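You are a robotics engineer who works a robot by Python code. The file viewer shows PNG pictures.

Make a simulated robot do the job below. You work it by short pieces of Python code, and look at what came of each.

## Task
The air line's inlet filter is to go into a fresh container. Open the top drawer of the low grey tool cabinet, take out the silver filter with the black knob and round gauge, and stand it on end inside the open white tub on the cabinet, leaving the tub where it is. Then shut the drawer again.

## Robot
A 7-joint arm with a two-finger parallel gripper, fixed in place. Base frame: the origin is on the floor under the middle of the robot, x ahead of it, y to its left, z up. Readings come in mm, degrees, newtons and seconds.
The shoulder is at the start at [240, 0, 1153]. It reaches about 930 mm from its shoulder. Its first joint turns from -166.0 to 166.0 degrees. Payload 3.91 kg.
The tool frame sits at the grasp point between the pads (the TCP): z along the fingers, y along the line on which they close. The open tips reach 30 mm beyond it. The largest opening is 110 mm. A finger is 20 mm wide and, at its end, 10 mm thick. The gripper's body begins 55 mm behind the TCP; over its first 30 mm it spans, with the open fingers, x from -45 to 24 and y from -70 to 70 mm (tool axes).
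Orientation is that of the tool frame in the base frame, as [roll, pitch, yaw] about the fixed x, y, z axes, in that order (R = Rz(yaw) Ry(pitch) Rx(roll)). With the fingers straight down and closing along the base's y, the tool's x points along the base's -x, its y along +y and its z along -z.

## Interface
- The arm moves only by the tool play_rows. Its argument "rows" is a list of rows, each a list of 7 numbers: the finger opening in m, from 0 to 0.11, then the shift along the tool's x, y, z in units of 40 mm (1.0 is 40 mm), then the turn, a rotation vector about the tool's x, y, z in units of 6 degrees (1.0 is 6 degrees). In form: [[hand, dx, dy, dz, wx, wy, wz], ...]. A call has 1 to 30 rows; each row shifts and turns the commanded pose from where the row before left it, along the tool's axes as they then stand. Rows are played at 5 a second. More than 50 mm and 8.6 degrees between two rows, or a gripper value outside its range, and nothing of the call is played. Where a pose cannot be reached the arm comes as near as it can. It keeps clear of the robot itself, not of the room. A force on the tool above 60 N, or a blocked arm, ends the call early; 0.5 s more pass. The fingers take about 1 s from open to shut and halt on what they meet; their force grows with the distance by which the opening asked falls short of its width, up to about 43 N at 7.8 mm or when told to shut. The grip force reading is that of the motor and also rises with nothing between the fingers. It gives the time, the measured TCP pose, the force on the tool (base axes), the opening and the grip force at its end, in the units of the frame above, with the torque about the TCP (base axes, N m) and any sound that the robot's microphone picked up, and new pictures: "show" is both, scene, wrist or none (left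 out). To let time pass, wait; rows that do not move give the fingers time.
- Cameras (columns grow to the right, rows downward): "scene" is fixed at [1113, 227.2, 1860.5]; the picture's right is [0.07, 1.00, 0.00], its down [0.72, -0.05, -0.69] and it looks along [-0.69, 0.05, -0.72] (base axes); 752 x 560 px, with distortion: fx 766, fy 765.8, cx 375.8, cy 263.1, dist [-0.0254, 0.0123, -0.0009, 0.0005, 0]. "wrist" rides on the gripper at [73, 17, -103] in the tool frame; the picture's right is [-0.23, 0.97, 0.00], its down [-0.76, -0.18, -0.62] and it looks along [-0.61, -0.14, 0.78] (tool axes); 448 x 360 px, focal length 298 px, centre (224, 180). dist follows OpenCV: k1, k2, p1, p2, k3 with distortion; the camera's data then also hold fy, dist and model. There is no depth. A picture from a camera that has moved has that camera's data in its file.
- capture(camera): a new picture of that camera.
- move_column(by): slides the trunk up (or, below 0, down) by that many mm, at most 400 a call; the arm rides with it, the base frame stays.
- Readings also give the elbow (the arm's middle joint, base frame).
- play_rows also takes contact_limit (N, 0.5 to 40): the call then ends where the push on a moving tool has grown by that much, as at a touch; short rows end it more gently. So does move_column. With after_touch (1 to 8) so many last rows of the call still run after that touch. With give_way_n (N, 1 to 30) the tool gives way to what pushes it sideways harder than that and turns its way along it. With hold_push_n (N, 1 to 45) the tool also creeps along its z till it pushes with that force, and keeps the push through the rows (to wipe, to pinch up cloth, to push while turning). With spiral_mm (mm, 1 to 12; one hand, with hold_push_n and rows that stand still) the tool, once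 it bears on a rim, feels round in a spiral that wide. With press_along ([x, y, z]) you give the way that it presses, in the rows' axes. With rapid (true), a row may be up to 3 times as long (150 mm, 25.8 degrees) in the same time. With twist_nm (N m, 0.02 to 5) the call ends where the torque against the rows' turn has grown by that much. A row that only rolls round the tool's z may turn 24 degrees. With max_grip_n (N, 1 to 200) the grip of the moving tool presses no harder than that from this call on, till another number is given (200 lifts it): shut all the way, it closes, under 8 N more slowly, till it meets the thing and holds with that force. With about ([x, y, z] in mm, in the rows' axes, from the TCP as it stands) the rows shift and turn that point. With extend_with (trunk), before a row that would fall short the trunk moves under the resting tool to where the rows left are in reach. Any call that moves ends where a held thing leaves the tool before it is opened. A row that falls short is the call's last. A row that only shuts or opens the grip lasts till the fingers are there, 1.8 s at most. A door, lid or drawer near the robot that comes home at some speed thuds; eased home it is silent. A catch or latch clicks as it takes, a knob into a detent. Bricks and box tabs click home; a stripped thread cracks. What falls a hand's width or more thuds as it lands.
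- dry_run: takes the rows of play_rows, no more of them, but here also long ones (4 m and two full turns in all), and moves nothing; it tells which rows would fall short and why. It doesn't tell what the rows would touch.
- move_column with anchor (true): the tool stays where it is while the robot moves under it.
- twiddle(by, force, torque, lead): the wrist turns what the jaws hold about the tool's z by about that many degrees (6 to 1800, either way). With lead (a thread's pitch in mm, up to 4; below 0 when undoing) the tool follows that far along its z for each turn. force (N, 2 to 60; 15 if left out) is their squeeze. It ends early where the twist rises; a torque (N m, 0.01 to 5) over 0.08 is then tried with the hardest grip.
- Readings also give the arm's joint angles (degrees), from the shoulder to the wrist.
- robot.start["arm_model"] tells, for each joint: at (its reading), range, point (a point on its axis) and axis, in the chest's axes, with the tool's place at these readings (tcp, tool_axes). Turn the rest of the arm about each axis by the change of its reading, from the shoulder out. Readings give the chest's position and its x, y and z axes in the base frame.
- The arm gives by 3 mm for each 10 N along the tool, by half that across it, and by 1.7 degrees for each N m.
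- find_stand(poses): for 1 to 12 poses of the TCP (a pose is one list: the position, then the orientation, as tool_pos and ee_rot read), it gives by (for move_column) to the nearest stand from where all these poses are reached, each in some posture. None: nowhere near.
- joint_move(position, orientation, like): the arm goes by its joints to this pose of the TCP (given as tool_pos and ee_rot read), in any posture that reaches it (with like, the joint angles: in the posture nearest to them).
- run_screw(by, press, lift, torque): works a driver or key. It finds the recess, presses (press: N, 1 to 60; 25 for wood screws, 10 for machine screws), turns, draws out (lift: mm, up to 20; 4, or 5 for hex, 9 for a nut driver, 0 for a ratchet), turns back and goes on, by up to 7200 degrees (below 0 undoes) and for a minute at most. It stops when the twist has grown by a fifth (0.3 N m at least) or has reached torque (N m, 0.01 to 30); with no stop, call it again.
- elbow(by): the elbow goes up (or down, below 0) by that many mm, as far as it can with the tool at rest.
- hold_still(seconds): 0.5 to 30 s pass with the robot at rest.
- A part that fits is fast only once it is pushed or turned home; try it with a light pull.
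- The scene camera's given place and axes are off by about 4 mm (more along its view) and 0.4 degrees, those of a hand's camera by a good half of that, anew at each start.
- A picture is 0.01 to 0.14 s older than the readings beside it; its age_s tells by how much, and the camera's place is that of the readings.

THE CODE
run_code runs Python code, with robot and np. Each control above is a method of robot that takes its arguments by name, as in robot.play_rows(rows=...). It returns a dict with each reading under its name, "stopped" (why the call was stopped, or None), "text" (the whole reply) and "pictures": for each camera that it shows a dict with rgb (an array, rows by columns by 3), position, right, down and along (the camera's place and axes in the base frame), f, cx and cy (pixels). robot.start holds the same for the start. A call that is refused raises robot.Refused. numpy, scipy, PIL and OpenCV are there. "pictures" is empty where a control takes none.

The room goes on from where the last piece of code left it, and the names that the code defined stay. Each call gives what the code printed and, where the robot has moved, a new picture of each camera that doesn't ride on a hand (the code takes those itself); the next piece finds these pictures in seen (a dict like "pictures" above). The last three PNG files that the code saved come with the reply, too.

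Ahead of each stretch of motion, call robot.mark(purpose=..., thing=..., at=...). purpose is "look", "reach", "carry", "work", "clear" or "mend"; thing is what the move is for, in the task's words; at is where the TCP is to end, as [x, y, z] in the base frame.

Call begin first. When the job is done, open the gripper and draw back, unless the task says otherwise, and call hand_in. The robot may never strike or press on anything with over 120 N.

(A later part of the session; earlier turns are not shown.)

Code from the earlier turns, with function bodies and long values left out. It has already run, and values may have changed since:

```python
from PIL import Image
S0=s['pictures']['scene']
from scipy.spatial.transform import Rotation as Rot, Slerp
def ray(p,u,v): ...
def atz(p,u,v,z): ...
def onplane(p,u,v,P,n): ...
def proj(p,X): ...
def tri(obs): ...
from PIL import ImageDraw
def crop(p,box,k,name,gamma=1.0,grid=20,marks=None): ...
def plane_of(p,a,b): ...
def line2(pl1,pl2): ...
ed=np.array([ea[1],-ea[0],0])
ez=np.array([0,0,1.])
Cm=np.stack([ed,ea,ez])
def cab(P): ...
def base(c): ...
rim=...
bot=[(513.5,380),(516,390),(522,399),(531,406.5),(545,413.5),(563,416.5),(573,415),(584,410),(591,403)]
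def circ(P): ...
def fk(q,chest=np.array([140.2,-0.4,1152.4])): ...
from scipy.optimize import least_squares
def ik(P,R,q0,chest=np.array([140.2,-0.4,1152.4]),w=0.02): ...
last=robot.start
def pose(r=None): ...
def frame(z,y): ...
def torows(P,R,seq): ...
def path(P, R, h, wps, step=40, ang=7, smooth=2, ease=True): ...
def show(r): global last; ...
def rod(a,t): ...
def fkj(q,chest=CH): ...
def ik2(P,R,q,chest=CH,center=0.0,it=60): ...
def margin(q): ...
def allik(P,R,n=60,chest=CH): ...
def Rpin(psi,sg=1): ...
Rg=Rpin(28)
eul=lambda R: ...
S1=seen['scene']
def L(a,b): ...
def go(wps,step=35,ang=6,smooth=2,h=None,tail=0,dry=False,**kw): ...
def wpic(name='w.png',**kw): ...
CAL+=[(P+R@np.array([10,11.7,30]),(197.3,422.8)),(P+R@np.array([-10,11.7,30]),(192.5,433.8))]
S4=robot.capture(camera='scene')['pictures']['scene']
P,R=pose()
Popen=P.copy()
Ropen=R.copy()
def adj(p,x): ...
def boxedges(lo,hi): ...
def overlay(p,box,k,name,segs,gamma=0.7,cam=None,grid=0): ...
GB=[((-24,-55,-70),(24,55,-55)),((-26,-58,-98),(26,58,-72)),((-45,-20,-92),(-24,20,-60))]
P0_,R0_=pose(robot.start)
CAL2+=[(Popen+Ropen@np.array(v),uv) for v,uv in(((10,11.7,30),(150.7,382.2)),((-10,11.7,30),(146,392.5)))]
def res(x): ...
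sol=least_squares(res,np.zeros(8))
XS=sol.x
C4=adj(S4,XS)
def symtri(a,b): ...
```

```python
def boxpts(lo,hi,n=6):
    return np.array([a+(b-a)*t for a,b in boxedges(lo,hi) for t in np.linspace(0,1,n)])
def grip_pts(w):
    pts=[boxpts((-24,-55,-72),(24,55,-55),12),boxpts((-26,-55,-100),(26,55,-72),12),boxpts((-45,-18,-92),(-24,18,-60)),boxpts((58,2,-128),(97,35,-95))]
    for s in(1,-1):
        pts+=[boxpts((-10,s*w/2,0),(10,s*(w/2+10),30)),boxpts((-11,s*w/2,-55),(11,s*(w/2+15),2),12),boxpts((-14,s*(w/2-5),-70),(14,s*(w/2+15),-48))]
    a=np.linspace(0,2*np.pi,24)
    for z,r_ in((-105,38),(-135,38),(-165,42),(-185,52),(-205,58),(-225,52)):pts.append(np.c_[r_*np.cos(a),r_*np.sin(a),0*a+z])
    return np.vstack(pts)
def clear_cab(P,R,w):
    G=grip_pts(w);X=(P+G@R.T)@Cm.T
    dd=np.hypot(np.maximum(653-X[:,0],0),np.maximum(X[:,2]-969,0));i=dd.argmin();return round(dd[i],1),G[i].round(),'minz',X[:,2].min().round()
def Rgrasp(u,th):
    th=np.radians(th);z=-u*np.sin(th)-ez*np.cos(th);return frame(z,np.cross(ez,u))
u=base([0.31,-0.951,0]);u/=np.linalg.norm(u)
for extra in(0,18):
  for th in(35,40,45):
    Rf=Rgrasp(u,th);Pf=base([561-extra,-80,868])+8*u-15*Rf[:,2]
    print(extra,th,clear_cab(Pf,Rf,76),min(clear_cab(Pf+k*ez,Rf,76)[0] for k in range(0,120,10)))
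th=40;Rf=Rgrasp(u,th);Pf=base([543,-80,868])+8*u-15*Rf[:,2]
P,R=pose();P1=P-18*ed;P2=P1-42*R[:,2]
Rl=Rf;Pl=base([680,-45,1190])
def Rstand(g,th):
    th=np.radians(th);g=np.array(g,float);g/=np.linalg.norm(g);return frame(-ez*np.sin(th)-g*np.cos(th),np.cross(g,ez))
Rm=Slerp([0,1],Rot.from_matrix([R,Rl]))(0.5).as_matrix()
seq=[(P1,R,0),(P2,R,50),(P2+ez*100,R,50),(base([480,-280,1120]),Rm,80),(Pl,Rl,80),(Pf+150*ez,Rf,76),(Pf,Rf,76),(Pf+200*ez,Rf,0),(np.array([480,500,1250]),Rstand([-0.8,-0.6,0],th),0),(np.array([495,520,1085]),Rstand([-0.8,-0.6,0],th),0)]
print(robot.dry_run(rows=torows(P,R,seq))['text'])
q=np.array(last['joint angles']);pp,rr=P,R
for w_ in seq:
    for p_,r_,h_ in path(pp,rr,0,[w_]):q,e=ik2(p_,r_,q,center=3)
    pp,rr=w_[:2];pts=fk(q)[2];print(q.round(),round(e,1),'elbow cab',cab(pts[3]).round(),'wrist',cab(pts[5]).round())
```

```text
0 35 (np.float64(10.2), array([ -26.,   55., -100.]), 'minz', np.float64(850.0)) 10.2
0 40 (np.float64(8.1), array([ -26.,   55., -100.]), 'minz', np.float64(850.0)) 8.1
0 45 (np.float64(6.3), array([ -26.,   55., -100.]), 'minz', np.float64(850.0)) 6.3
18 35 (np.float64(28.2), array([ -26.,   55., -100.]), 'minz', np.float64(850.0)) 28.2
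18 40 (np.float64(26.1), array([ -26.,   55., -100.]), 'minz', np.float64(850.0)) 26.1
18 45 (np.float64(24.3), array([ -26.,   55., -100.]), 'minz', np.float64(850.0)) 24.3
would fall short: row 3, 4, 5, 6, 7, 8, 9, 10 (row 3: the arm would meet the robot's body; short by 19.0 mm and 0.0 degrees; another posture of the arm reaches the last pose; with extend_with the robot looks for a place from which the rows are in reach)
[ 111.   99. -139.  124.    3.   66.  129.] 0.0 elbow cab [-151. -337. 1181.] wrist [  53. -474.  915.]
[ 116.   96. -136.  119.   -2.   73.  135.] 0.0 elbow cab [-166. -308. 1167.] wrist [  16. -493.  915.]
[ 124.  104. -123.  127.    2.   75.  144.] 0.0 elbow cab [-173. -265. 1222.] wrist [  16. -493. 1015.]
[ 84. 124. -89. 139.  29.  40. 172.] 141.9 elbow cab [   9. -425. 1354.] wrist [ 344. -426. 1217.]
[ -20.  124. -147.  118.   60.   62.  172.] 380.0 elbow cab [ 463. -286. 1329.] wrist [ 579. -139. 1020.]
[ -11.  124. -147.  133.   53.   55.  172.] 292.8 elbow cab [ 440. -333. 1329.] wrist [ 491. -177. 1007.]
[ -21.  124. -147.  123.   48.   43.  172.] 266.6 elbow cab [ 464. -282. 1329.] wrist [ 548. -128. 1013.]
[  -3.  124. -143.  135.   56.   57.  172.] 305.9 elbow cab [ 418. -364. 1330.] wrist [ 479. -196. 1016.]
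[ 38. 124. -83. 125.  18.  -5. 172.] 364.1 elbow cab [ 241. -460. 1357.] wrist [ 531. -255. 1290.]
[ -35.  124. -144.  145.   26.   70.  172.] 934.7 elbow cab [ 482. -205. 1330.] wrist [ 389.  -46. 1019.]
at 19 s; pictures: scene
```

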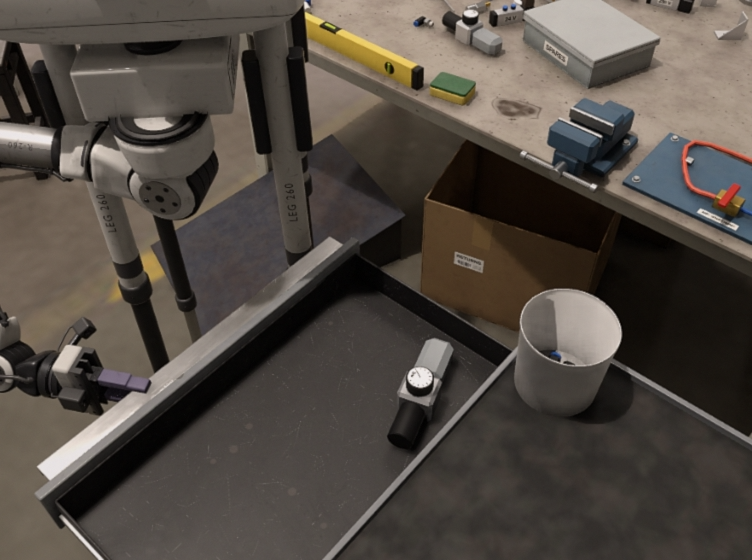

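```python
for nm,p_,r_ in (('look',Pl,Rl),('grasp',Pf,Rf),('lift',Pf+200*ez,Rf),('tub g=-u',np.array([500,523,1085]),Rstand(-u,th)),('tub g=-.8-.6',np.array([500,523,1085]),Rstand([-0.8,-0.6,0],th)),('tub g=0,-1',np.array([500,523,1085]),Rstand([0,-1,0],th)),('tub g=.7,-.7',np.array([500,523,1085]),Rstand([.7,-.7,0],th))):
    print('---',nm)
    for q in allik(p_,r_,150):
        if q[1]>0 and margin(q)>2 and fk(q)[2][3][2]>1020: print(q.round(),'m',margin(q).round(),'elbow cab',cab(fk(q)[2][3]).round())
```

```text
--- look
[ -1. 112. -86.  83. -31.  81. -68.] m 12.0 elbow cab [ 430. -378. 1292.]
[ -5.  95. -66.  83. -52.  93. -55.] m 22.0 elbow cab [ 463. -376. 1199.]
[  -9.   87.  -56.   83.  118. -100.  130.] m 15.0 elbow cab [ 479. -358. 1155.]
--- grasp
[   1.  119. -134.  116.   -9.   36. -112.] m 5.0 elbow cab [ 414. -389. 1305.]
[  16.   97. -113.  116.  129.  -49.  102.] m 27.0 elbow cab [ 370. -470. 1182.]
[  19.   90. -108.  116.  -59.   55.  -72.] m 31.0 elbow cab [ 358. -479. 1142.]
[  22.   78. -101.  116.  110.  -66.  114.] m 31.0 elbow cab [ 338. -480. 1071.]
[ 22.  75. -99. 117. -72.  69. -65.] m 30.0 elbow cab [ 333. -477. 1053.]
[-85. 111. 125. 116. -94. -91.   3.] m 13.0 elbow cab [ 452.   26. 1261.]
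--- lift
[ 23. 110. -89. 118. -33.  64. -71.] m 14.0 elbow cab [ 329. -470. 1279.]
[ 20.  92. -78. 118. 130. -76. 124.] m 29.0 elbow cab [ 348. -484. 1173.]
[ 18.  84. -73. 118. -56.  83. -51.] m 29.0 elbow cab [ 359. -477. 1123.]
[ 14.  73. -65. 118. 117. -93. 135.] m 22.0 elbow cab [ 374. -454. 1061.]
[ 10.  66. -59. 118. -67. 100. -42.] m 15.0 elbow cab [ 384. -432. 1025.]
--- tub g=-u
[-105.   68.   46.   76. -102. -101.   56.] m 14.0 elbow cab [ 362.  114. 1041.]
[-109.   73.   55.   76.   71.   95. -122.] m 20.0 elbow cab [ 348.  131. 1065.]
[-114.   82.   69.   76. -122.  -86.   62.] m 29.0 elbow cab [ 328.  152. 1114.]
[-116.   86.   75.   76.   52.   82. -115.] m 33.0 elbow cab [ 322.  157. 1137.]
[-117.   96.   88.   76. -142.  -75.   72.] m 22.0 elbow cab [ 314.  158. 1190.]
[-116.  106.  101.   76.   22.   70.  -98.] m 18.0 elbow cab [ 315.  146. 1247.]
[-111.  118.  119.   76.    0.   67.  -85.] m 6.0 elbow cab [ 328.  114. 1308.]
--- tub g=-.8-.6
[ -15.   97.  -85.  113. -132.   93.  -90.] m 22.0 elbow cab [ 496. -318. 1199.]
[-16.  94. -83. 113.  46. -95.  88.] m 20.0 elbow cab [ 499. -317. 1182.]
[ -19.   80.  -73.  113. -145.  105. -103.] m 10.0 elbow cab [ 503. -299. 1098.]
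[ -20.   76.  -70.  113.   31. -107.   73.] m 8.0 elbow cab [ 502. -291. 1078.]
[-121.   67.   62.  113.  -61.  -76.  -17.] m 34.0 elbow cab [ 283.  148. 1024.]
[-122.   68.   63.  113.  118.   74.  163.] m 9.0 elbow cab [ 279.  152. 1032.]
[-129.   88.   79.  113.  -72.  -55.  -26.] m 34.0 elbow cab [ 245.  183. 1145.]
[-130.  101.   87.  113.  102.   43.  149.] m 23.0 elbow cab [ 235.  178. 1220.]
--- tub g=0,-1
[  3.  97. -85. 114.  76. -47.  30.] m 27.0 elbow cab [ 435. -412. 1197.]
[ -4.  71. -66. 114.  63. -72.  19.] m 33.0 elbow cab [ 450. -373. 1048.]
[  -6.   68.  -63.  114. -118.   75. -162.] m 10.0 elbow cab [ 451. -362. 1030.]
[-103.   67.   62.  114.  -21. -111.  -63.] m 4.0 elbow cab [ 375.   98. 1025.]
[-107.   76.   70.  114.  149.  107.  107.] m 8.0 elbow cab [ 363.  125. 1078.]
[-112.   99.   86.  114.  130.   91.   89.] m 24.0 elbow cab [ 340.  142. 1212.]
[-112.  100.   87.  114.  -50.  -91.  -92.] m 24.0 elbow cab [ 340.  142. 1215.]
--- tub g=.7,-.7
[  -4.  112. -104.   90.  160.  -49.  -69.] m 4.0 elbow cab [ 445. -365. 1282.]
[ -3.  98. -89.  90. -44.  56. 126.] m 26.0 elbow cab [ 455. -386. 1204.]
[ -3.  97. -88.  90. 135. -57. -53.] m 27.0 elbow cab [ 456. -387. 1198.]
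[ -9.  74. -62.  90. 105. -78. -40.] m 37.0 elbow cab [ 469. -353. 1066.]
[-11.  71. -59.  90. -79.  81. 141.] m 31.0 elbow cab [ 471. -343. 1051.]
[-92. 110. 101.  90. 109. 111.  55.] m 4.0 elbow cab [ 425.   55. 1272.]
at 19 s; pictures: none, as the robot has not moved
```

```python
P,R=pose();P1=P-18*ed
for back,up,psi in (((-40,-30,0),(-40,-60,90),28),((-40,-30,0),(-35,-50,90),40),((-40,-22,0),(-35,-30,90),45)):
    P2=P1+base(back);P3=P1+base(up)
    seq=[(P1,R,0),(P2,R,50),(P3,Rpin(psi),50),(P3+base([110,20,60]),Rpin(psi+10),70)]
    print(back,up,psi,robot.dry_run(rows=torows(P,R,seq))['text'])
    q=np.array(last['joint angles']);pp,rr=P,R
    for w_ in seq:
        for p_,r_,h_ in path(pp,rr,0,[w_]):q,e=ik2(p_,r_,q)
        pp,rr=w_[:2];pts=fk(q)[2];print(q.round(),round(e,1),'tcp',pp.round(),'cam',(pp+rr@[85,17,-110]).round())
ql,e=ik2(Pl,Rl,[-4,100,-72,83,135,-88,122]);print(ql,e)
for t in np.linspace(0,1,11):
    p,r,pts=fk(q+(ql-q)*t);uu=(Pl-pp)/np.linalg.norm(Pl-pp)
    print(round(t,1),'cab',cab(p).round(),'el',cab(pts[3]).round(),'wr',cab(pts[5]).round(),'off',np.linalg.norm(np.cross(p-pp,uu)).round(),r[:,2])
```

```text
(-40, -30, 0) (-40, -60, 90) 28 every row is in reach
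[ 106.  102. -143.  124.    9.   66.  122.] 0.0 tcp [ 433. -100.  916.] cam [ 320. -180.  933.]
[ 107.  104. -143.  117.    8.   75.  123.] 0.1 tcp [ 426. -149.  916.] cam [ 313. -230.  933.]
[ 109.  115. -135.  120.   16.   80.  129.] 0.1 tcp [ 448. -170. 1006.] cam [ 334. -251. 1024.]
[  98.  119. -124.  127.   24.   73.  134.] 0.1 tcp [ 511.  -78. 1066.] cam [ 414. -177. 1084.]
(-40, -30, 0) (-35, -50, 90) 40 every row is in reach
[ 106.  102. -143.  124.    9.   66.  122.] 0.0 tcp [ 433. -100.  916.] cam [ 320. -180.  933.]
[ 107.  104. -143.  117.    8.   75.  123.] 0.1 tcp [ 426. -149.  916.] cam [ 313. -230.  933.]
[ 103.  114. -135.  117.   11.   86.  130.] 0.1 tcp [ 444. -160. 1006.] cam [ 350. -262. 1024.]
[  91.  118. -125.  123.   19.   80.  136.] 0.1 tcp [ 507.  -68. 1066.] cam [ 433. -185. 1084.]
(-40, -22, 0) (-35, -30, 90) 45 every row is in reach
[ 106.  102. -143.  124.    9.   66.  122.] 0.0 tcp [ 433. -100.  916.] cam [ 320. -180.  933.]
[ 108.  104. -144.  118.    8.   74.  123.] 0.1 tcp [ 421. -144.  916.] cam [ 307. -224.  933.]
[ 102.  115. -135.  119.    8.   87.  130.] 0.1 tcp [ 430. -146. 1006.] cam [ 345. -256. 1024.]
[  90.  119. -125.  125.   17.   81.  136.] 0.1 tcp [ 493.  -53. 1066.] cam [ 429. -177. 1084.]
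[ -3.092 100.425 -72.426  83.237 134.06  -88.533 121.555] 0.17023501743846267
0.0 cab [ 309. -388. 1067.] el [ -40. -421. 1309.] wr [ 192. -556. 1067.] off 0.0 [-0.177  0.984  0.   ]
0.1 cab [ 420. -429. 1076.] el [   2. -455. 1301.] wr [ 271. -570. 1088.] off 105.0 [ 0.025  0.998 -0.059]
0.2 cab [ 525. -459. 1096.] el [  50. -482. 1293.] wr [ 352. -567. 1112.] off 199.0 [ 0.221  0.972 -0.081]
0.3 cab [ 619. -472. 1119.] el [ 102. -501. 1285.] wr [ 430. -548. 1140.] off 273.0 [ 0.388  0.916 -0.102]
0.4 cab [ 698. -465. 1137.] el [ 157. -510. 1277.] wr [ 502. -514. 1170.] off 321.0 [ 0.505  0.849 -0.159]
0.5 cab [ 759. -434. 1145.] el [ 212. -511. 1269.] wr [ 565. -469. 1201.] off 340.0 [ 0.548  0.791 -0.271]
0.6 cab [ 799. -378. 1144.] el [ 267. -502. 1261.] wr [ 618. -415. 1233.] off 325.0 [ 0.494  0.756 -0.431]
0.7 cab [ 812. -298. 1141.] el [ 320. -484. 1253.] wr [ 659. -356. 1264.] off 277.0 [ 0.326  0.728 -0.603]
0.8 cab [ 794. -205. 1143.] el [ 370. -457. 1245.] wr [ 689. -294. 1294.] off 199.0 [ 0.054  0.671 -0.739]
0.9 cab [ 747. -114. 1159.] el [ 414. -423. 1236.] wr [ 709. -231. 1322.] off 101.0 [-0.275  0.535 -0.799]
1.0 cab [ 680.  -45. 1190.] el [ 453. -382. 1228.] wr [ 721. -170. 1347.] off 0.0 [-0.574  0.289 -0.766]
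at 19 s; pictures: scene
```

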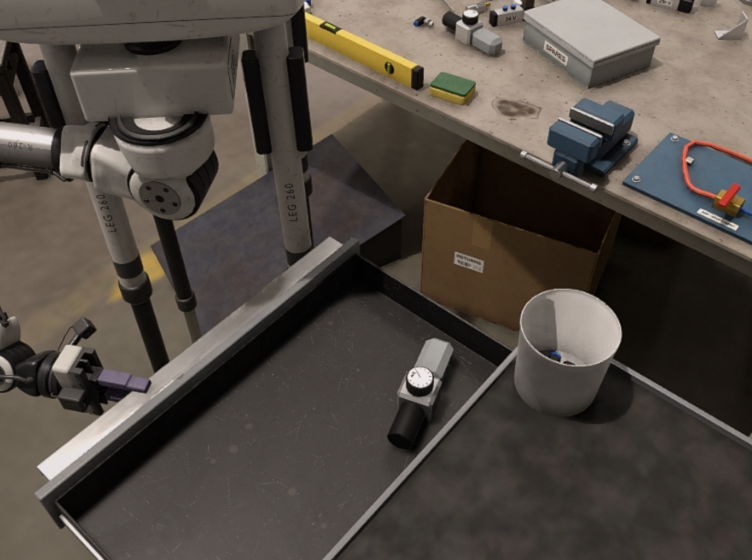

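```python
P,R=pose();Pe=P-18*ed
robot.mark(purpose='work',thing='top drawer',at=[float(x) for x in Pe])
go([(Pe,R,0)],step=5,smooth=1,h=0,give_way_n=10,contact_limit=12)
Popen,Ropen=pose()
S5=robot.capture(camera='scene')['pictures']['scene']
# plan of the way on
P,R=pose();q=np.array(last['joint angles'])
P2=P+base([-42,-25,0]);P3=P+base([-38,-45,95]);R3=Rpin(35)
for p_,r_,h_ in path(P,R,0,[(P2,R,0),(P3,R3,0)]):q,e=ik2(p_,r_,q)
q3=q.copy();print(q3)
Pl=base([695,-45,1185])
for like in([-4,100,-72,83,135,-88,122],[-4,100,-72,83,-45,88,-58]):
    ql,e=ik2(Pl,Rl,like)
    for pull in(0,0.5):
        wps=[]
        for t in np.linspace(0,1,25)[1:]:
            p,r,pts=fk(q3+(ql-q3)*t);lin=P3+(Pl-P3)*t;lin[2]=P3[2]+(Pl[2]-P3[2])*np.sin(t*np.pi/2)**.8
            p=p+(lin-p)*pull;p[2]=lin[2];wps.append((p,r,90))
        seq=[(P2,R,50),(P3,R3,50)]+wps+[(Pf+150*ez,Rf,76),(Pf,Rf,76)]
        print(like,pull,robot.dry_run(rows=torows(P,R,seq))['text'],len(path(P3,R3,50,wps,45,8,2)))
```

```text
{'stopped': "stopped in row 5: the force on the tool changed by as much as was asked; the commanded pose now lies on the row's line, as far along as the tool got", 'time': 20.7, 'tool_pos': [435.6, -96.0, 915.8], 'ee_rot': [89.7, 0.2, 163.1], 'contact_force': [1.5, 2.5, 0.1], 'wrist_torque': [-0.02, 0.03, -0.03], 'width': 23.4, 'grip_force': 43.4, 'joint angles': [105.8, 102.1, -143.2, 124.0, 9.0, 65.8, 122.2], 'elbow': [162.0, -350.0, 1198.8], 'chest position': [139.4, 0.2, 1150.8]}
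cab pos [ 238.696 -376.812  915.8  ] cab force [2.831 0.696 0.1  ]
["joints allow a turn about the tool's z of: [50.0, -40.0]", "stopped in row 5: the force on the tool changed by as much as was asked; the commanded pose now lies on the row's line, as far along as the tool got"]
[ 106.051  115.506 -134.748  120.702   13.234   82.415  129.384]
[-4, 100, -72, 83, 135, -88, 122] 0 would fall short: row 15, 16, 17, 18, 19, 20, 21, 22, 23, 24, 25, 26 (row 15: joint 2, 7 at its end (1 is at the shoulder); short by 8.0 mm and 1.0 degrees; another posture of the arm reaches the last pose; with extend_with the robot looks for a place from which the rows are in reach) 29
[-4, 100, -72, 83, 135, -88, 122] 0.5 every row is in reach 24
[-4, 100, -72, 83, -45, 88, -58] 0 every row is in reach 41
[-4, 100, -72, 83, -45, 88, -58] 0.5 every row is in reach 41
at 21 s; pictures: scene
```

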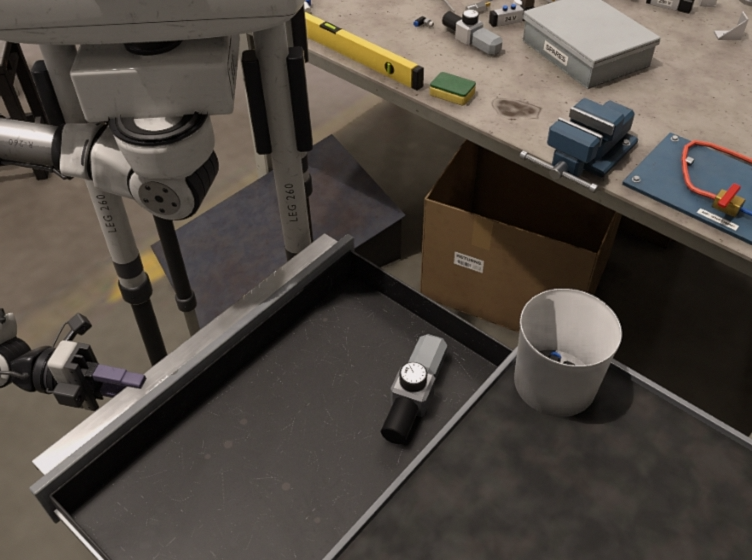

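```python
P,R=pose()
seq=[(P,R,50)]+path(P,R,50,[(P2,R,50),(P3,R3,50)],step=22,ang=6,smooth=1.2)
for p_,r_,h_ in seq:
    X=(p_+np.array([[-10,-25,30],[10,-25,30],[-10,-35,30]])@r_.T)@Cm.T;print(X[:,0].max().round(),X[:,2].round())
rows=torows(P,R,seq);print(robot.dry_run(rows=rows)['text'])
robot.mark(purpose='clear',thing='top drawer pull rail',at=[float(x) for x in P3])
r=robot.play_rows(rows=rows);show(r)
P,R=pose();q3=np.array(last['joint angles'])
ql,e=ik2(Pl,Rl,[-4,100,-72,83,135,-88,122])
plans={}
for pull in(0.3,0.5,0.7,0.85,1):
    wps=[]
    for t in np.linspace(0,1,25)[1:]:
        p,r_,pts=fk(q3+(ql-q3)*t);lin=P+(Pl-P)*t;lin[2]=P[2]+(Pl[2]-P[2])*np.sin(t*np.pi/2)**.8
        p=p+(lin-p)*pull;p[2]=lin[2];wps.append((p,r_,50+50*t))
    seq=path(P,R,50,wps,42,7,2);plans[pull]=seq
    print(pull,len(seq),robot.dry_run(rows=torows(P,R,seq+[(Pf+150*ez,Rf,76),(Pf,Rf,76),(Pf+200*ez,Rf,0),(np.array([480,500,1250]),Rstand([0,-1,0],th),0)]))['text'])
```

```text
270.0 [891. 891. 881.]
262.0 [891. 891. 881.]
244.0 [891. 891. 881.]
230.0 [896. 896. 886.]
229.0 [915. 914. 905.]
230.0 [936. 936. 926.]
230.0 [957. 957. 947.]
231.0 [977. 977. 967.]
231.0 [986. 986. 976.]
every row is in reach
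{'stopped': None, 'time': 23.1, 'tool_pos': [441.5, -155.0, 1012.0], 'ee_rot': [89.9, 0.0, 170.3], 'contact_force': [-0.7, 0.6, -0.9], 'wrist_torque': [0.02, 0.02, -0.01], 'width': 50.0, 'grip_force': 0.1, 'joint angles': [113.6, 106.9, -125.4, 120.5, 5.3, 80.7, 140.6], 'elbow': [125.4, -332.8, 1239.9], 'chest position': [140.0, 0.3, 1152.7]}
cab pos [ 200.974 -422.56  1012.   ] cab force [-0.067  0.92  -0.9  ]
["joints allow a turn about the tool's z of: [20.0, -10.0]"]
Traceback (most recent call last):
  File "code23", line 18, in <module>
    print(pull,len(seq),robot.dry_run(rows=torows(P,R,seq+[(Pf+150*ez,Rf,76),(Pf,Rf,76),(Pf+200*ez,Rf,0),(np.array([480,500,1250]),Rstand([0,-1,0],th),0)]))['text'])
                        ~~~~~~~~~~~~~^^^^^^^^^^^^^^^^^^^^^^^^^^^^^^^^^^^^^^^^^^^^^^^^^^^^^^^^^^^^^^^^^^^^^^^^^^^^^^^^^^^^^^^^^^^^^^^^^^^^^^^^^^^^^^^^^^^^^^^
Refused: the rows must be a list of 1 to 30 entries
at 23 s; pictures: scene
```

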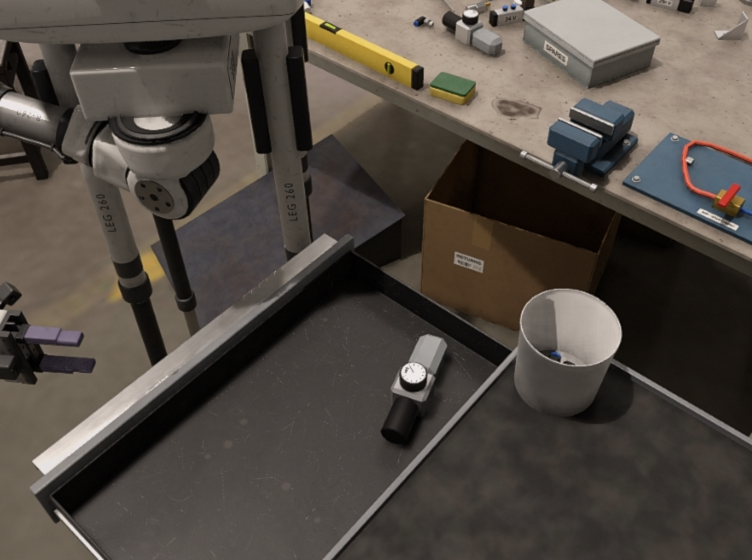

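```python
plans={}
for pull in(0.4,0.5,0.6,0.7,0.85,1):
    wps=[]
    for t in np.linspace(0,1,25)[1:]:
        p,r_,pts=fk(q3+(ql-q3)*t);lin=P+(Pl-P)*t;lin[2]=P[2]+(Pl[2]-P[2])*np.sin(t*np.pi/2)**.8
        p=p+(lin-p)*pull;p[2]=lin[2];wps.append((p,r_,50+50*t))
    seq=path(P,R,50,wps,45,7.5,2);plans[pull]=seq
    print(pull,len(seq),robot.dry_run(rows=torows(P,R,seq+[(Pf+150*ez,Rf,76),(Pf,Rf,76),(Pf+200*ez,Rf,0),(np.array([480,500,1250]),Rstand([0,-1,0],th),0)])[:30])['text'])
```

```text
0.4 25 every row is in reach
0.5 25 every row is in reach
0.6 24 would fall short: row 7, 8, 9, 10, 11, 12, 13, 14, 15, 16, 17 (row 7: joint 4 at its end (1 is at the shoulder); short by 11.0 mm and 2.0 degrees; another posture of the arm reaches the last pose; with extend_with the robot looks for a place from which the rows are in reach)
0.7 24 would fall short: row 6, 7, 8, 9, 10, 11, 12, 13, 14, 15, 16, 17, 18, 19, 20, 21, 22, 23, 24, 25, 26, 27, 28 (row 6: joint 4 at its end (1 is at the shoulder); short by 32.0 mm and 4.0 degrees; another posture of the arm reaches the last pose; with extend_with the robot looks for a place from which the rows are in reach)
0.85 23 would fall short: row 3, 4, 5, 6, 7, 8, 9, 10, 11, 12, 13, 14, 15, 16, 17, 18, 19, 20, 21, 22, 23, 24, 25, 26, 27 (row 3: the arm would meet the robot's body; short by 39.0 mm and 6.0 degrees; another posture of the arm reaches the last pose; with extend_with the robot looks for a place from which the rows are in reach)
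1 23 would fall short: row 2, 3, 4, 5, 6, 7, 8, 9, 10, 11, 12, 13, 14, 15, 16, 17, 18, 19, 20, 21, 22, 23, 24, 25, 26, 27 (row 2: the arm would meet the robot's body; short by 9.0 mm and 2.0 degrees; another posture of the arm reaches the last pose; with extend_with the robot looks for a place from which the rows are in reach)
at 23 s; pictures: scene
```

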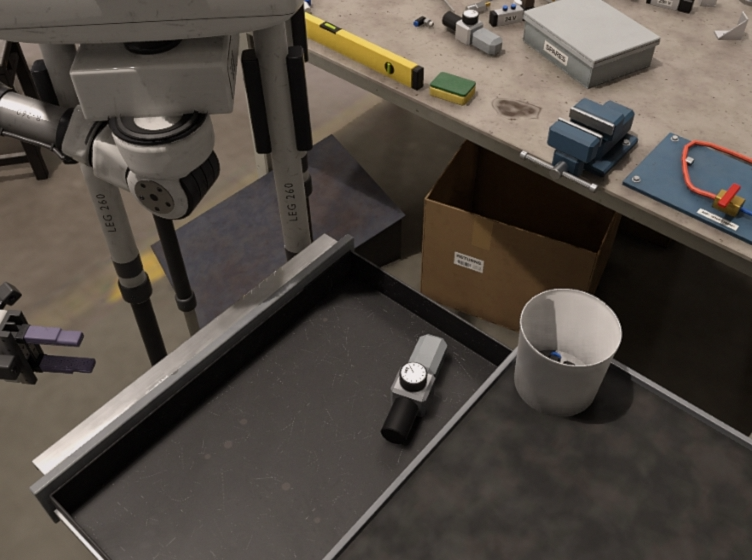

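```python
seq=plans[0.4]
print([ (cab(p_).round().tolist(),clear_cab(p_,r_,h_)[3]) for p_,r_,h_ in seq[::3]])
robot.mark(purpose='look',thing='floor of the white tub and the filter',at=[float(x) for x in Pl])
r=robot.play_rows(rows=torows(P,R,seq));show(r)
W6=wpic()
```

```text
[([210.0, -427.0, 1018.0], np.float64(961.0)), ([316.0, -469.0, 1063.0], np.float64(1009.0)), ([443.0, -488.0, 1103.0], np.float64(1051.0)), ([568.0, -458.0, 1136.0], np.float64(1084.0)), ([665.0, -372.0, 1160.0], np.float64(1101.0)), ([713.0, -264.0, 1174.0], np.float64(1117.0)), ([723.0, -166.0, 1181.0], np.float64(1133.0)), ([710.0, -87.0, 1184.0], np.float64(1147.0)), ([695.0, -45.0, 1185.0], np.float64(1156.0))]
{'stopped': None, 'time': 29.0, 'tool_pos': [519.8, 463.4, 1185.3], 'ee_rot': [179.9, -39.6, 153.1], 'contact_force': [-0.1, -0.2, 0.0], 'wrist_torque': [0.0, 0.01, 0.03], 'width': 100.5, 'grip_force': 0.1, 'joint angles': [-5.3, 99.6, -72.6, 79.6, 132.4, -89.7, 120.3], 'elbow': [590.7, 65.6, 1223.0], 'chest position': [140.2, 0.3, 1152.2]}
cab pos [ 695.07   -42.535 1185.3  ] cab force [-0.212 -0.07   0.   ]
["joints allow a turn about the tool's z of: [70.0, -300.0]"]
at 29 s; pictures: scene, w.png
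```

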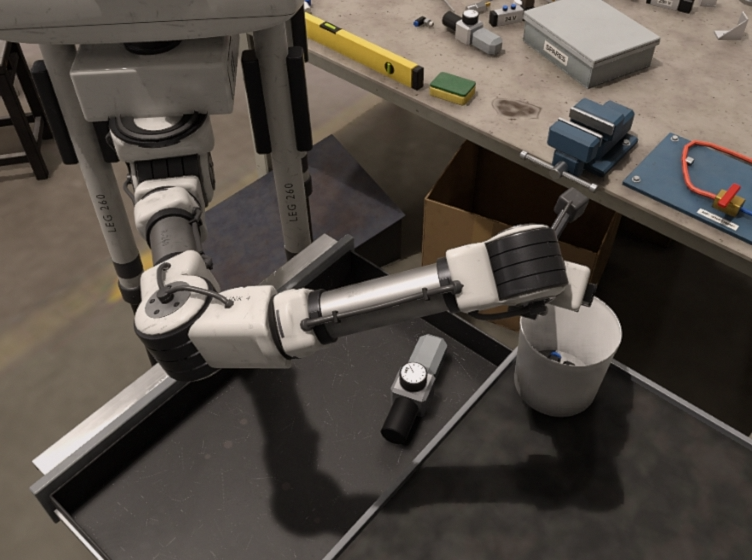

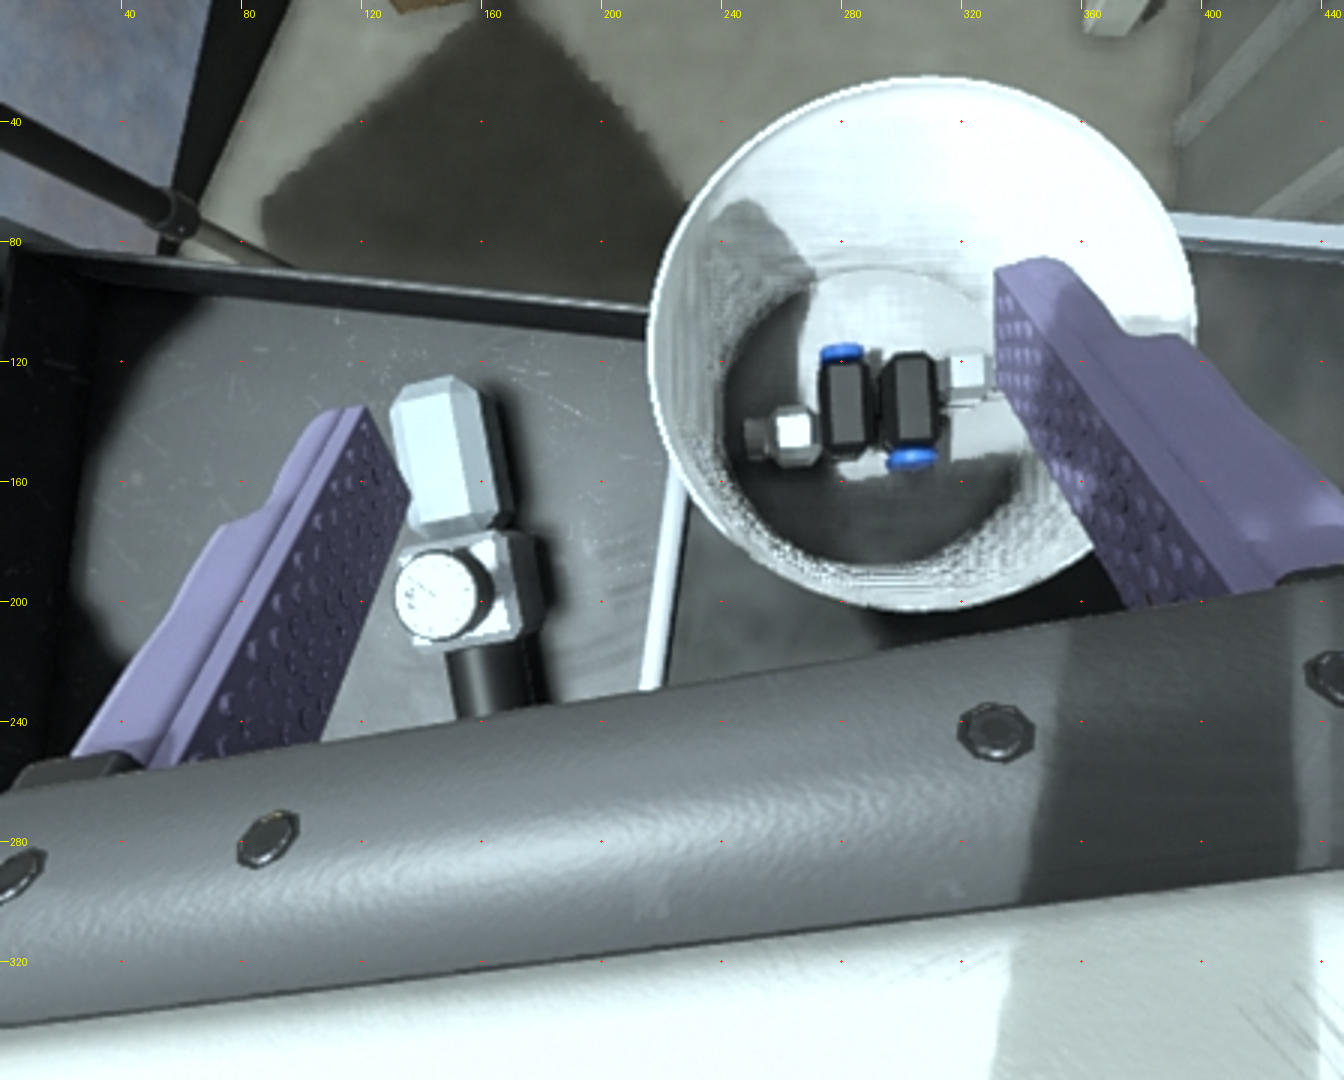

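```python
S6=seen['scene']
Ws=[robot.capture(camera='wrist')['pictures']['wrist'] for _ in range(4)]
W6=dict(Ws[0]);W6['rgb']=np.mean([w_['rgb'] for w_ in Ws],0).astype(np.uint8)
crop(W6,(210,20,405,210),7,'a.png',grid=10,gamma=0.8)
crop(W6,(115,115,200,245),10,'b.png',grid=10,gamma=1.3)
Ss=[robot.capture(camera='scene')['pictures']['scene'] for _ in range(3)]
S6=dict(Ss[0]);S6['rgb']=np.mean([w_['rgb'] for w_ in Ss],0).astype(np.uint8)
crop(S6,(370,325,460,455),10,'c.png',gamma=0.7,grid=10)
print(W6['position'],cab(W6['position']))
```

```text
[ 537.2  473.5 1309.9] [ 714.496  -47.771 1309.9  ]
at 29 s; pictures: a.png, b.png, c.png
```

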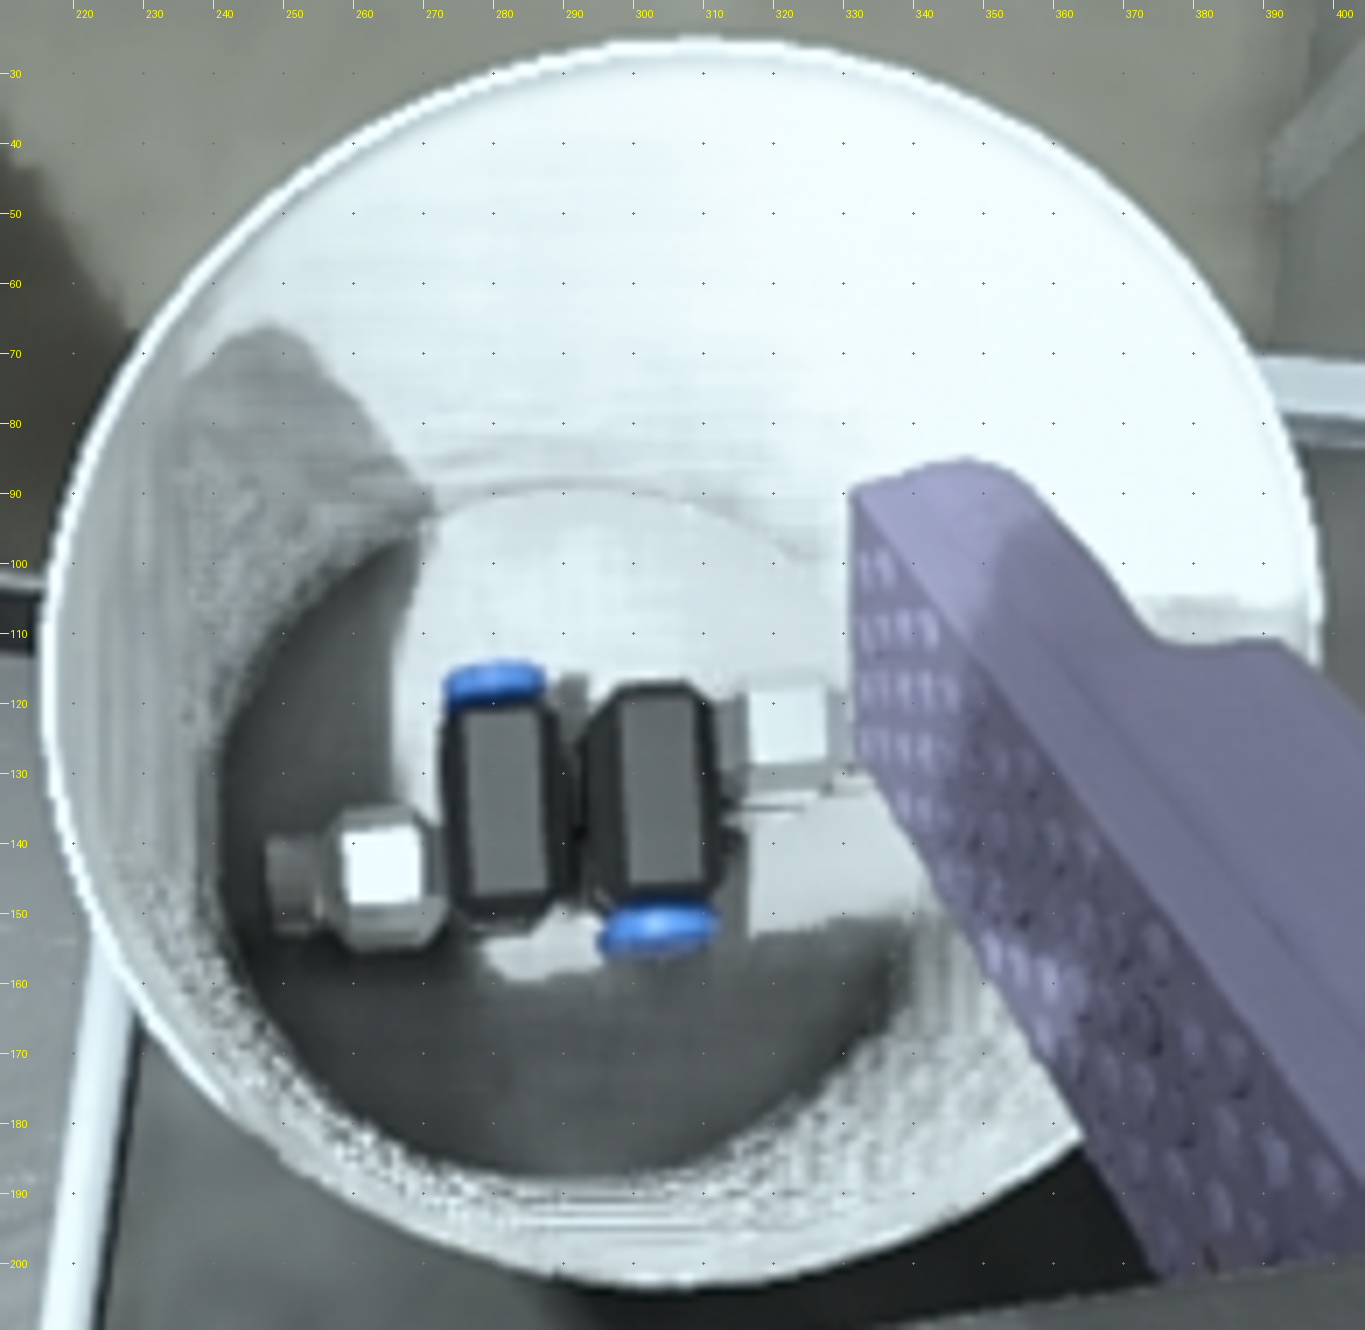

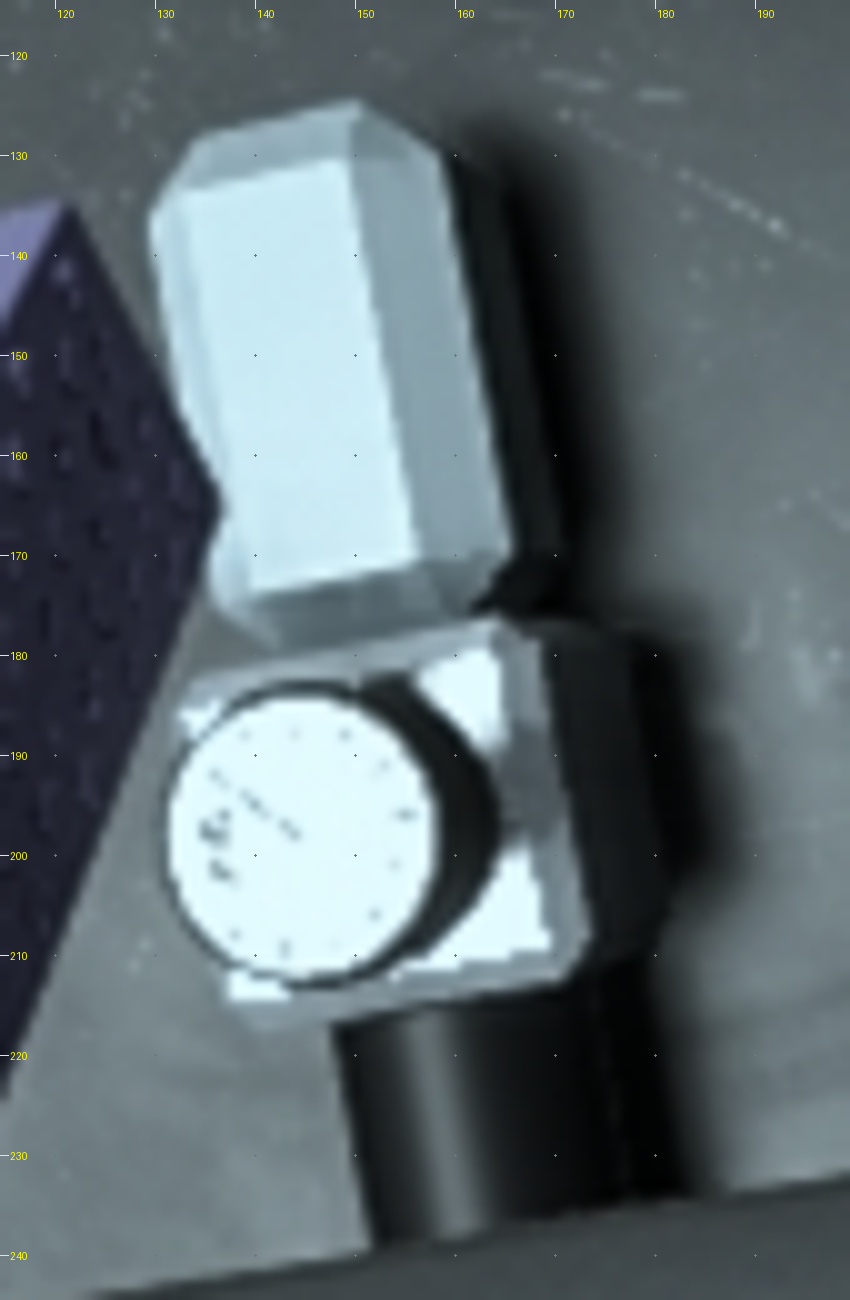

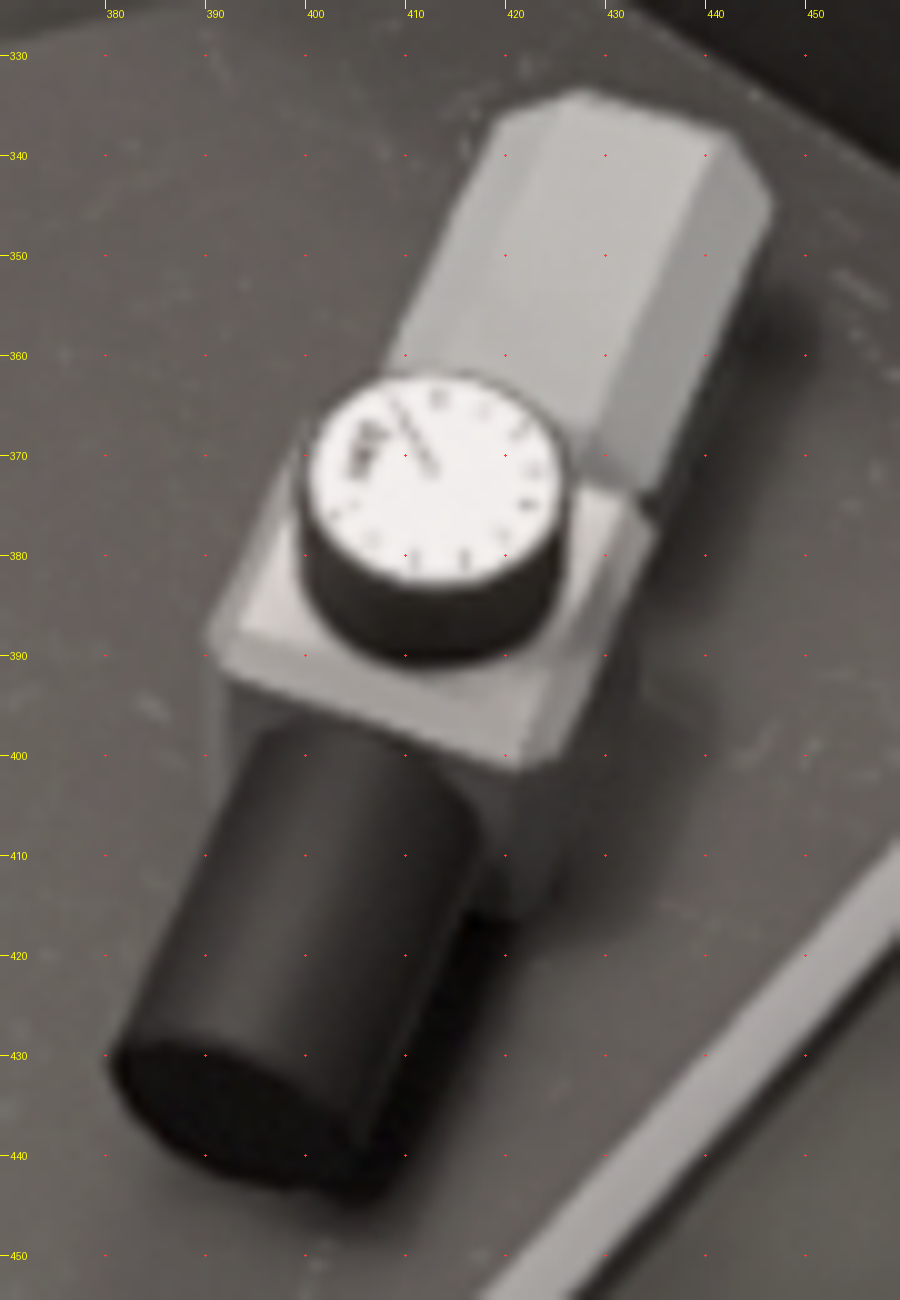

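```python
C6=adj(S6,XS)
pairs={'gauge':((144.5,198),(413,372)),'bowlTL':((132.7,134),(427.2,333.3)),'bowlTR':((149.3,130.2),(441.7,337.3)),'bowlR':((158.7,130),(446.8,344.5)),'bowlBR':((156.3,170),(428,367)),'bodyTR':((163.5,179.3),(431,374.5)),'bodyBR':((169.3,209.3),(421.5,396.3)),'bodyBL':((137.3,214.5),(393.5,387.5)),'bodyR':((173.5,208.5),(425.3,399.7))}
for k,(a,b) in pairs.items():
    X,e=tri([(W6,*a),(C6,*b)]);X2,e2=tri([(W6,*a),(S6,*b)]);print(k,cab(X),np.round(e,1).ravel(),cab(X2),np.round(e2,1).ravel())
rimW=[(216,120),(218.5,95),(229,70),(251,45),(280,29.5),(309,25.5),(340,31),(365,45),(385,67),(396.5,95),(362,182),(340,196),(305,203.3),(280,200),(240,178),(222,150)]
floorW=[(240.5,135),(244,118),(255,103),(272,92),(290,88.8),(310,92),(322,98),(337,160),(325,176),(310,185),(292,188),(275,186),(260,178),(247,162)]
for z in (1075,1080,1085,1090,1095):
    print('rim',z,circ([cab(atz(W6,*uv,z)) for uv in rimW]),circ([cab(atz(C6,*uv,z)) for uv in rim]))
for z in (952,956,960,964):
    print('floor',z,circ([cab(atz(W6,*uv,z)) for uv in floorW]),circ([cab(atz(C6,*uv,z-2)) for uv in bot]))
print('cab rim',cab(atz(W6,212.5,230,968)),cab(atz(W6,222.5,155,968)))
```

```text
gauge [553.081 -91.266 924.097] [-0.6 -0.1  0.3  0.4] [557.712 -89.75  938.071] [-1.5 -0.2  0.9  0.9]
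bowlTL [512.791  -4.263 899.369] [-0.1 -0.   0.   0. ] [520.2    -6.099 918.488] [-1.4 -0.3  0.8  0.9]
bowlTR [536.002   4.125 898.952] [-0.8 -0.1  0.5  0.5] [543.381   1.596 919.542] [-1.9 -0.3  1.1  1.1]
bowlR [544.212   7.918 883.759] [-0.7 -0.1  0.4  0.4] [551.559   5.122 905.293] [-1.5 -0.2  1.   0.9]
bowlBR [552.349 -51.694 893.622] [-0.8 -0.1  0.5  0.5] [557.913 -51.575 910.677] [-1.5 -0.2  1.   0.9]
bodyTR [567.078 -63.482 899.923] [-0.9 -0.1  0.6  0.5] [572.105 -62.916 916.275] [-1.5 -0.1  1.   0.9]
bodyBR [ 581.57  -104.549  902.004] [-1.3 -0.   1.   0.8] [ 585.57  -102.66   916.099] [-1.8 -0.1  1.2  1. ]
bodyBL [ 537.679 -118.804  901.885] [ 0.3  0.  -0.3 -0.3] [ 542.101 -116.609  914.866] [-0.5 -0.1  0.3  0.3]
bodyR [ 586.934 -103.033  897.436] [-0.8 -0.   0.6  0.4] [ 590.887 -101.177  911.735] [-1.1 -0.   0.8  0.6]
rim 1075 (array([734.167,   7.668]), np.float64(68.09371263522374), np.float64(0.3451111748966276)) (array([726.151,  11.578]), np.float64(64.55757879267158), np.float64(0.3613474478478413))
rim 1080 (array([733.748,   6.488]), np.float64(66.64429346458225), np.float64(0.3377652580189954)) (array([727.547,   7.486]), np.float64(64.14290180833898), np.float64(0.3590263807822953))
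rim 1085 (array([733.329,   5.308]), np.float64(65.1948742939472), np.float64(0.3304193411413015)) (array([728.943,   3.394]), np.float64(63.72822482401398), np.float64(0.35670531371664826))
rim 1090 (array([732.911,   4.128]), np.float64(63.74545512329028), np.float64(0.32307342426345986)) (array([730.339,  -0.698]), np.float64(63.31354783969037), np.float64(0.3543842466511634))
rim 1095 (array([732.492,   2.948]), np.float64(62.29603595297332), np.float64(0.3157275073892473)) (array([731.735,  -4.79 ]), np.float64(62.89887085536423), np.float64(0.35206317958556255))
floor 952 (array([734.   ,   7.171]), np.float64(58.8298948473993), np.float64(0.6062632854237395)) (array([726.487,  11.253]), np.float64(58.3213059638015), np.float64(0.31716023051448494))
floor 956 (array([733.782,   6.556]), np.float64(58.172393927066324), np.float64(0.5994875012893943)) (array([727.447,   8.434]), np.float64(58.063077991042135), np.float64(0.3157559470881602))
floor 960 (array([733.564,   5.942]), np.float64(57.514893006720044), np.float64(0.5927117171549923)) (array([728.408,   5.615]), np.float64(57.80485001827079), np.float64(0.3143516636618528))
floor 964 (array([733.346,   5.328]), np.float64(56.85739208638339), np.float64(0.5859359330206131)) (array([729.369,   2.796]), np.float64(57.54662204551411), np.float64(0.31294738023555135))
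cab rim [ 659.615 -111.266  968.   ] [659.471 -23.344 968.   ]
at 29 s; pictures: none, as the robot has not moved
```

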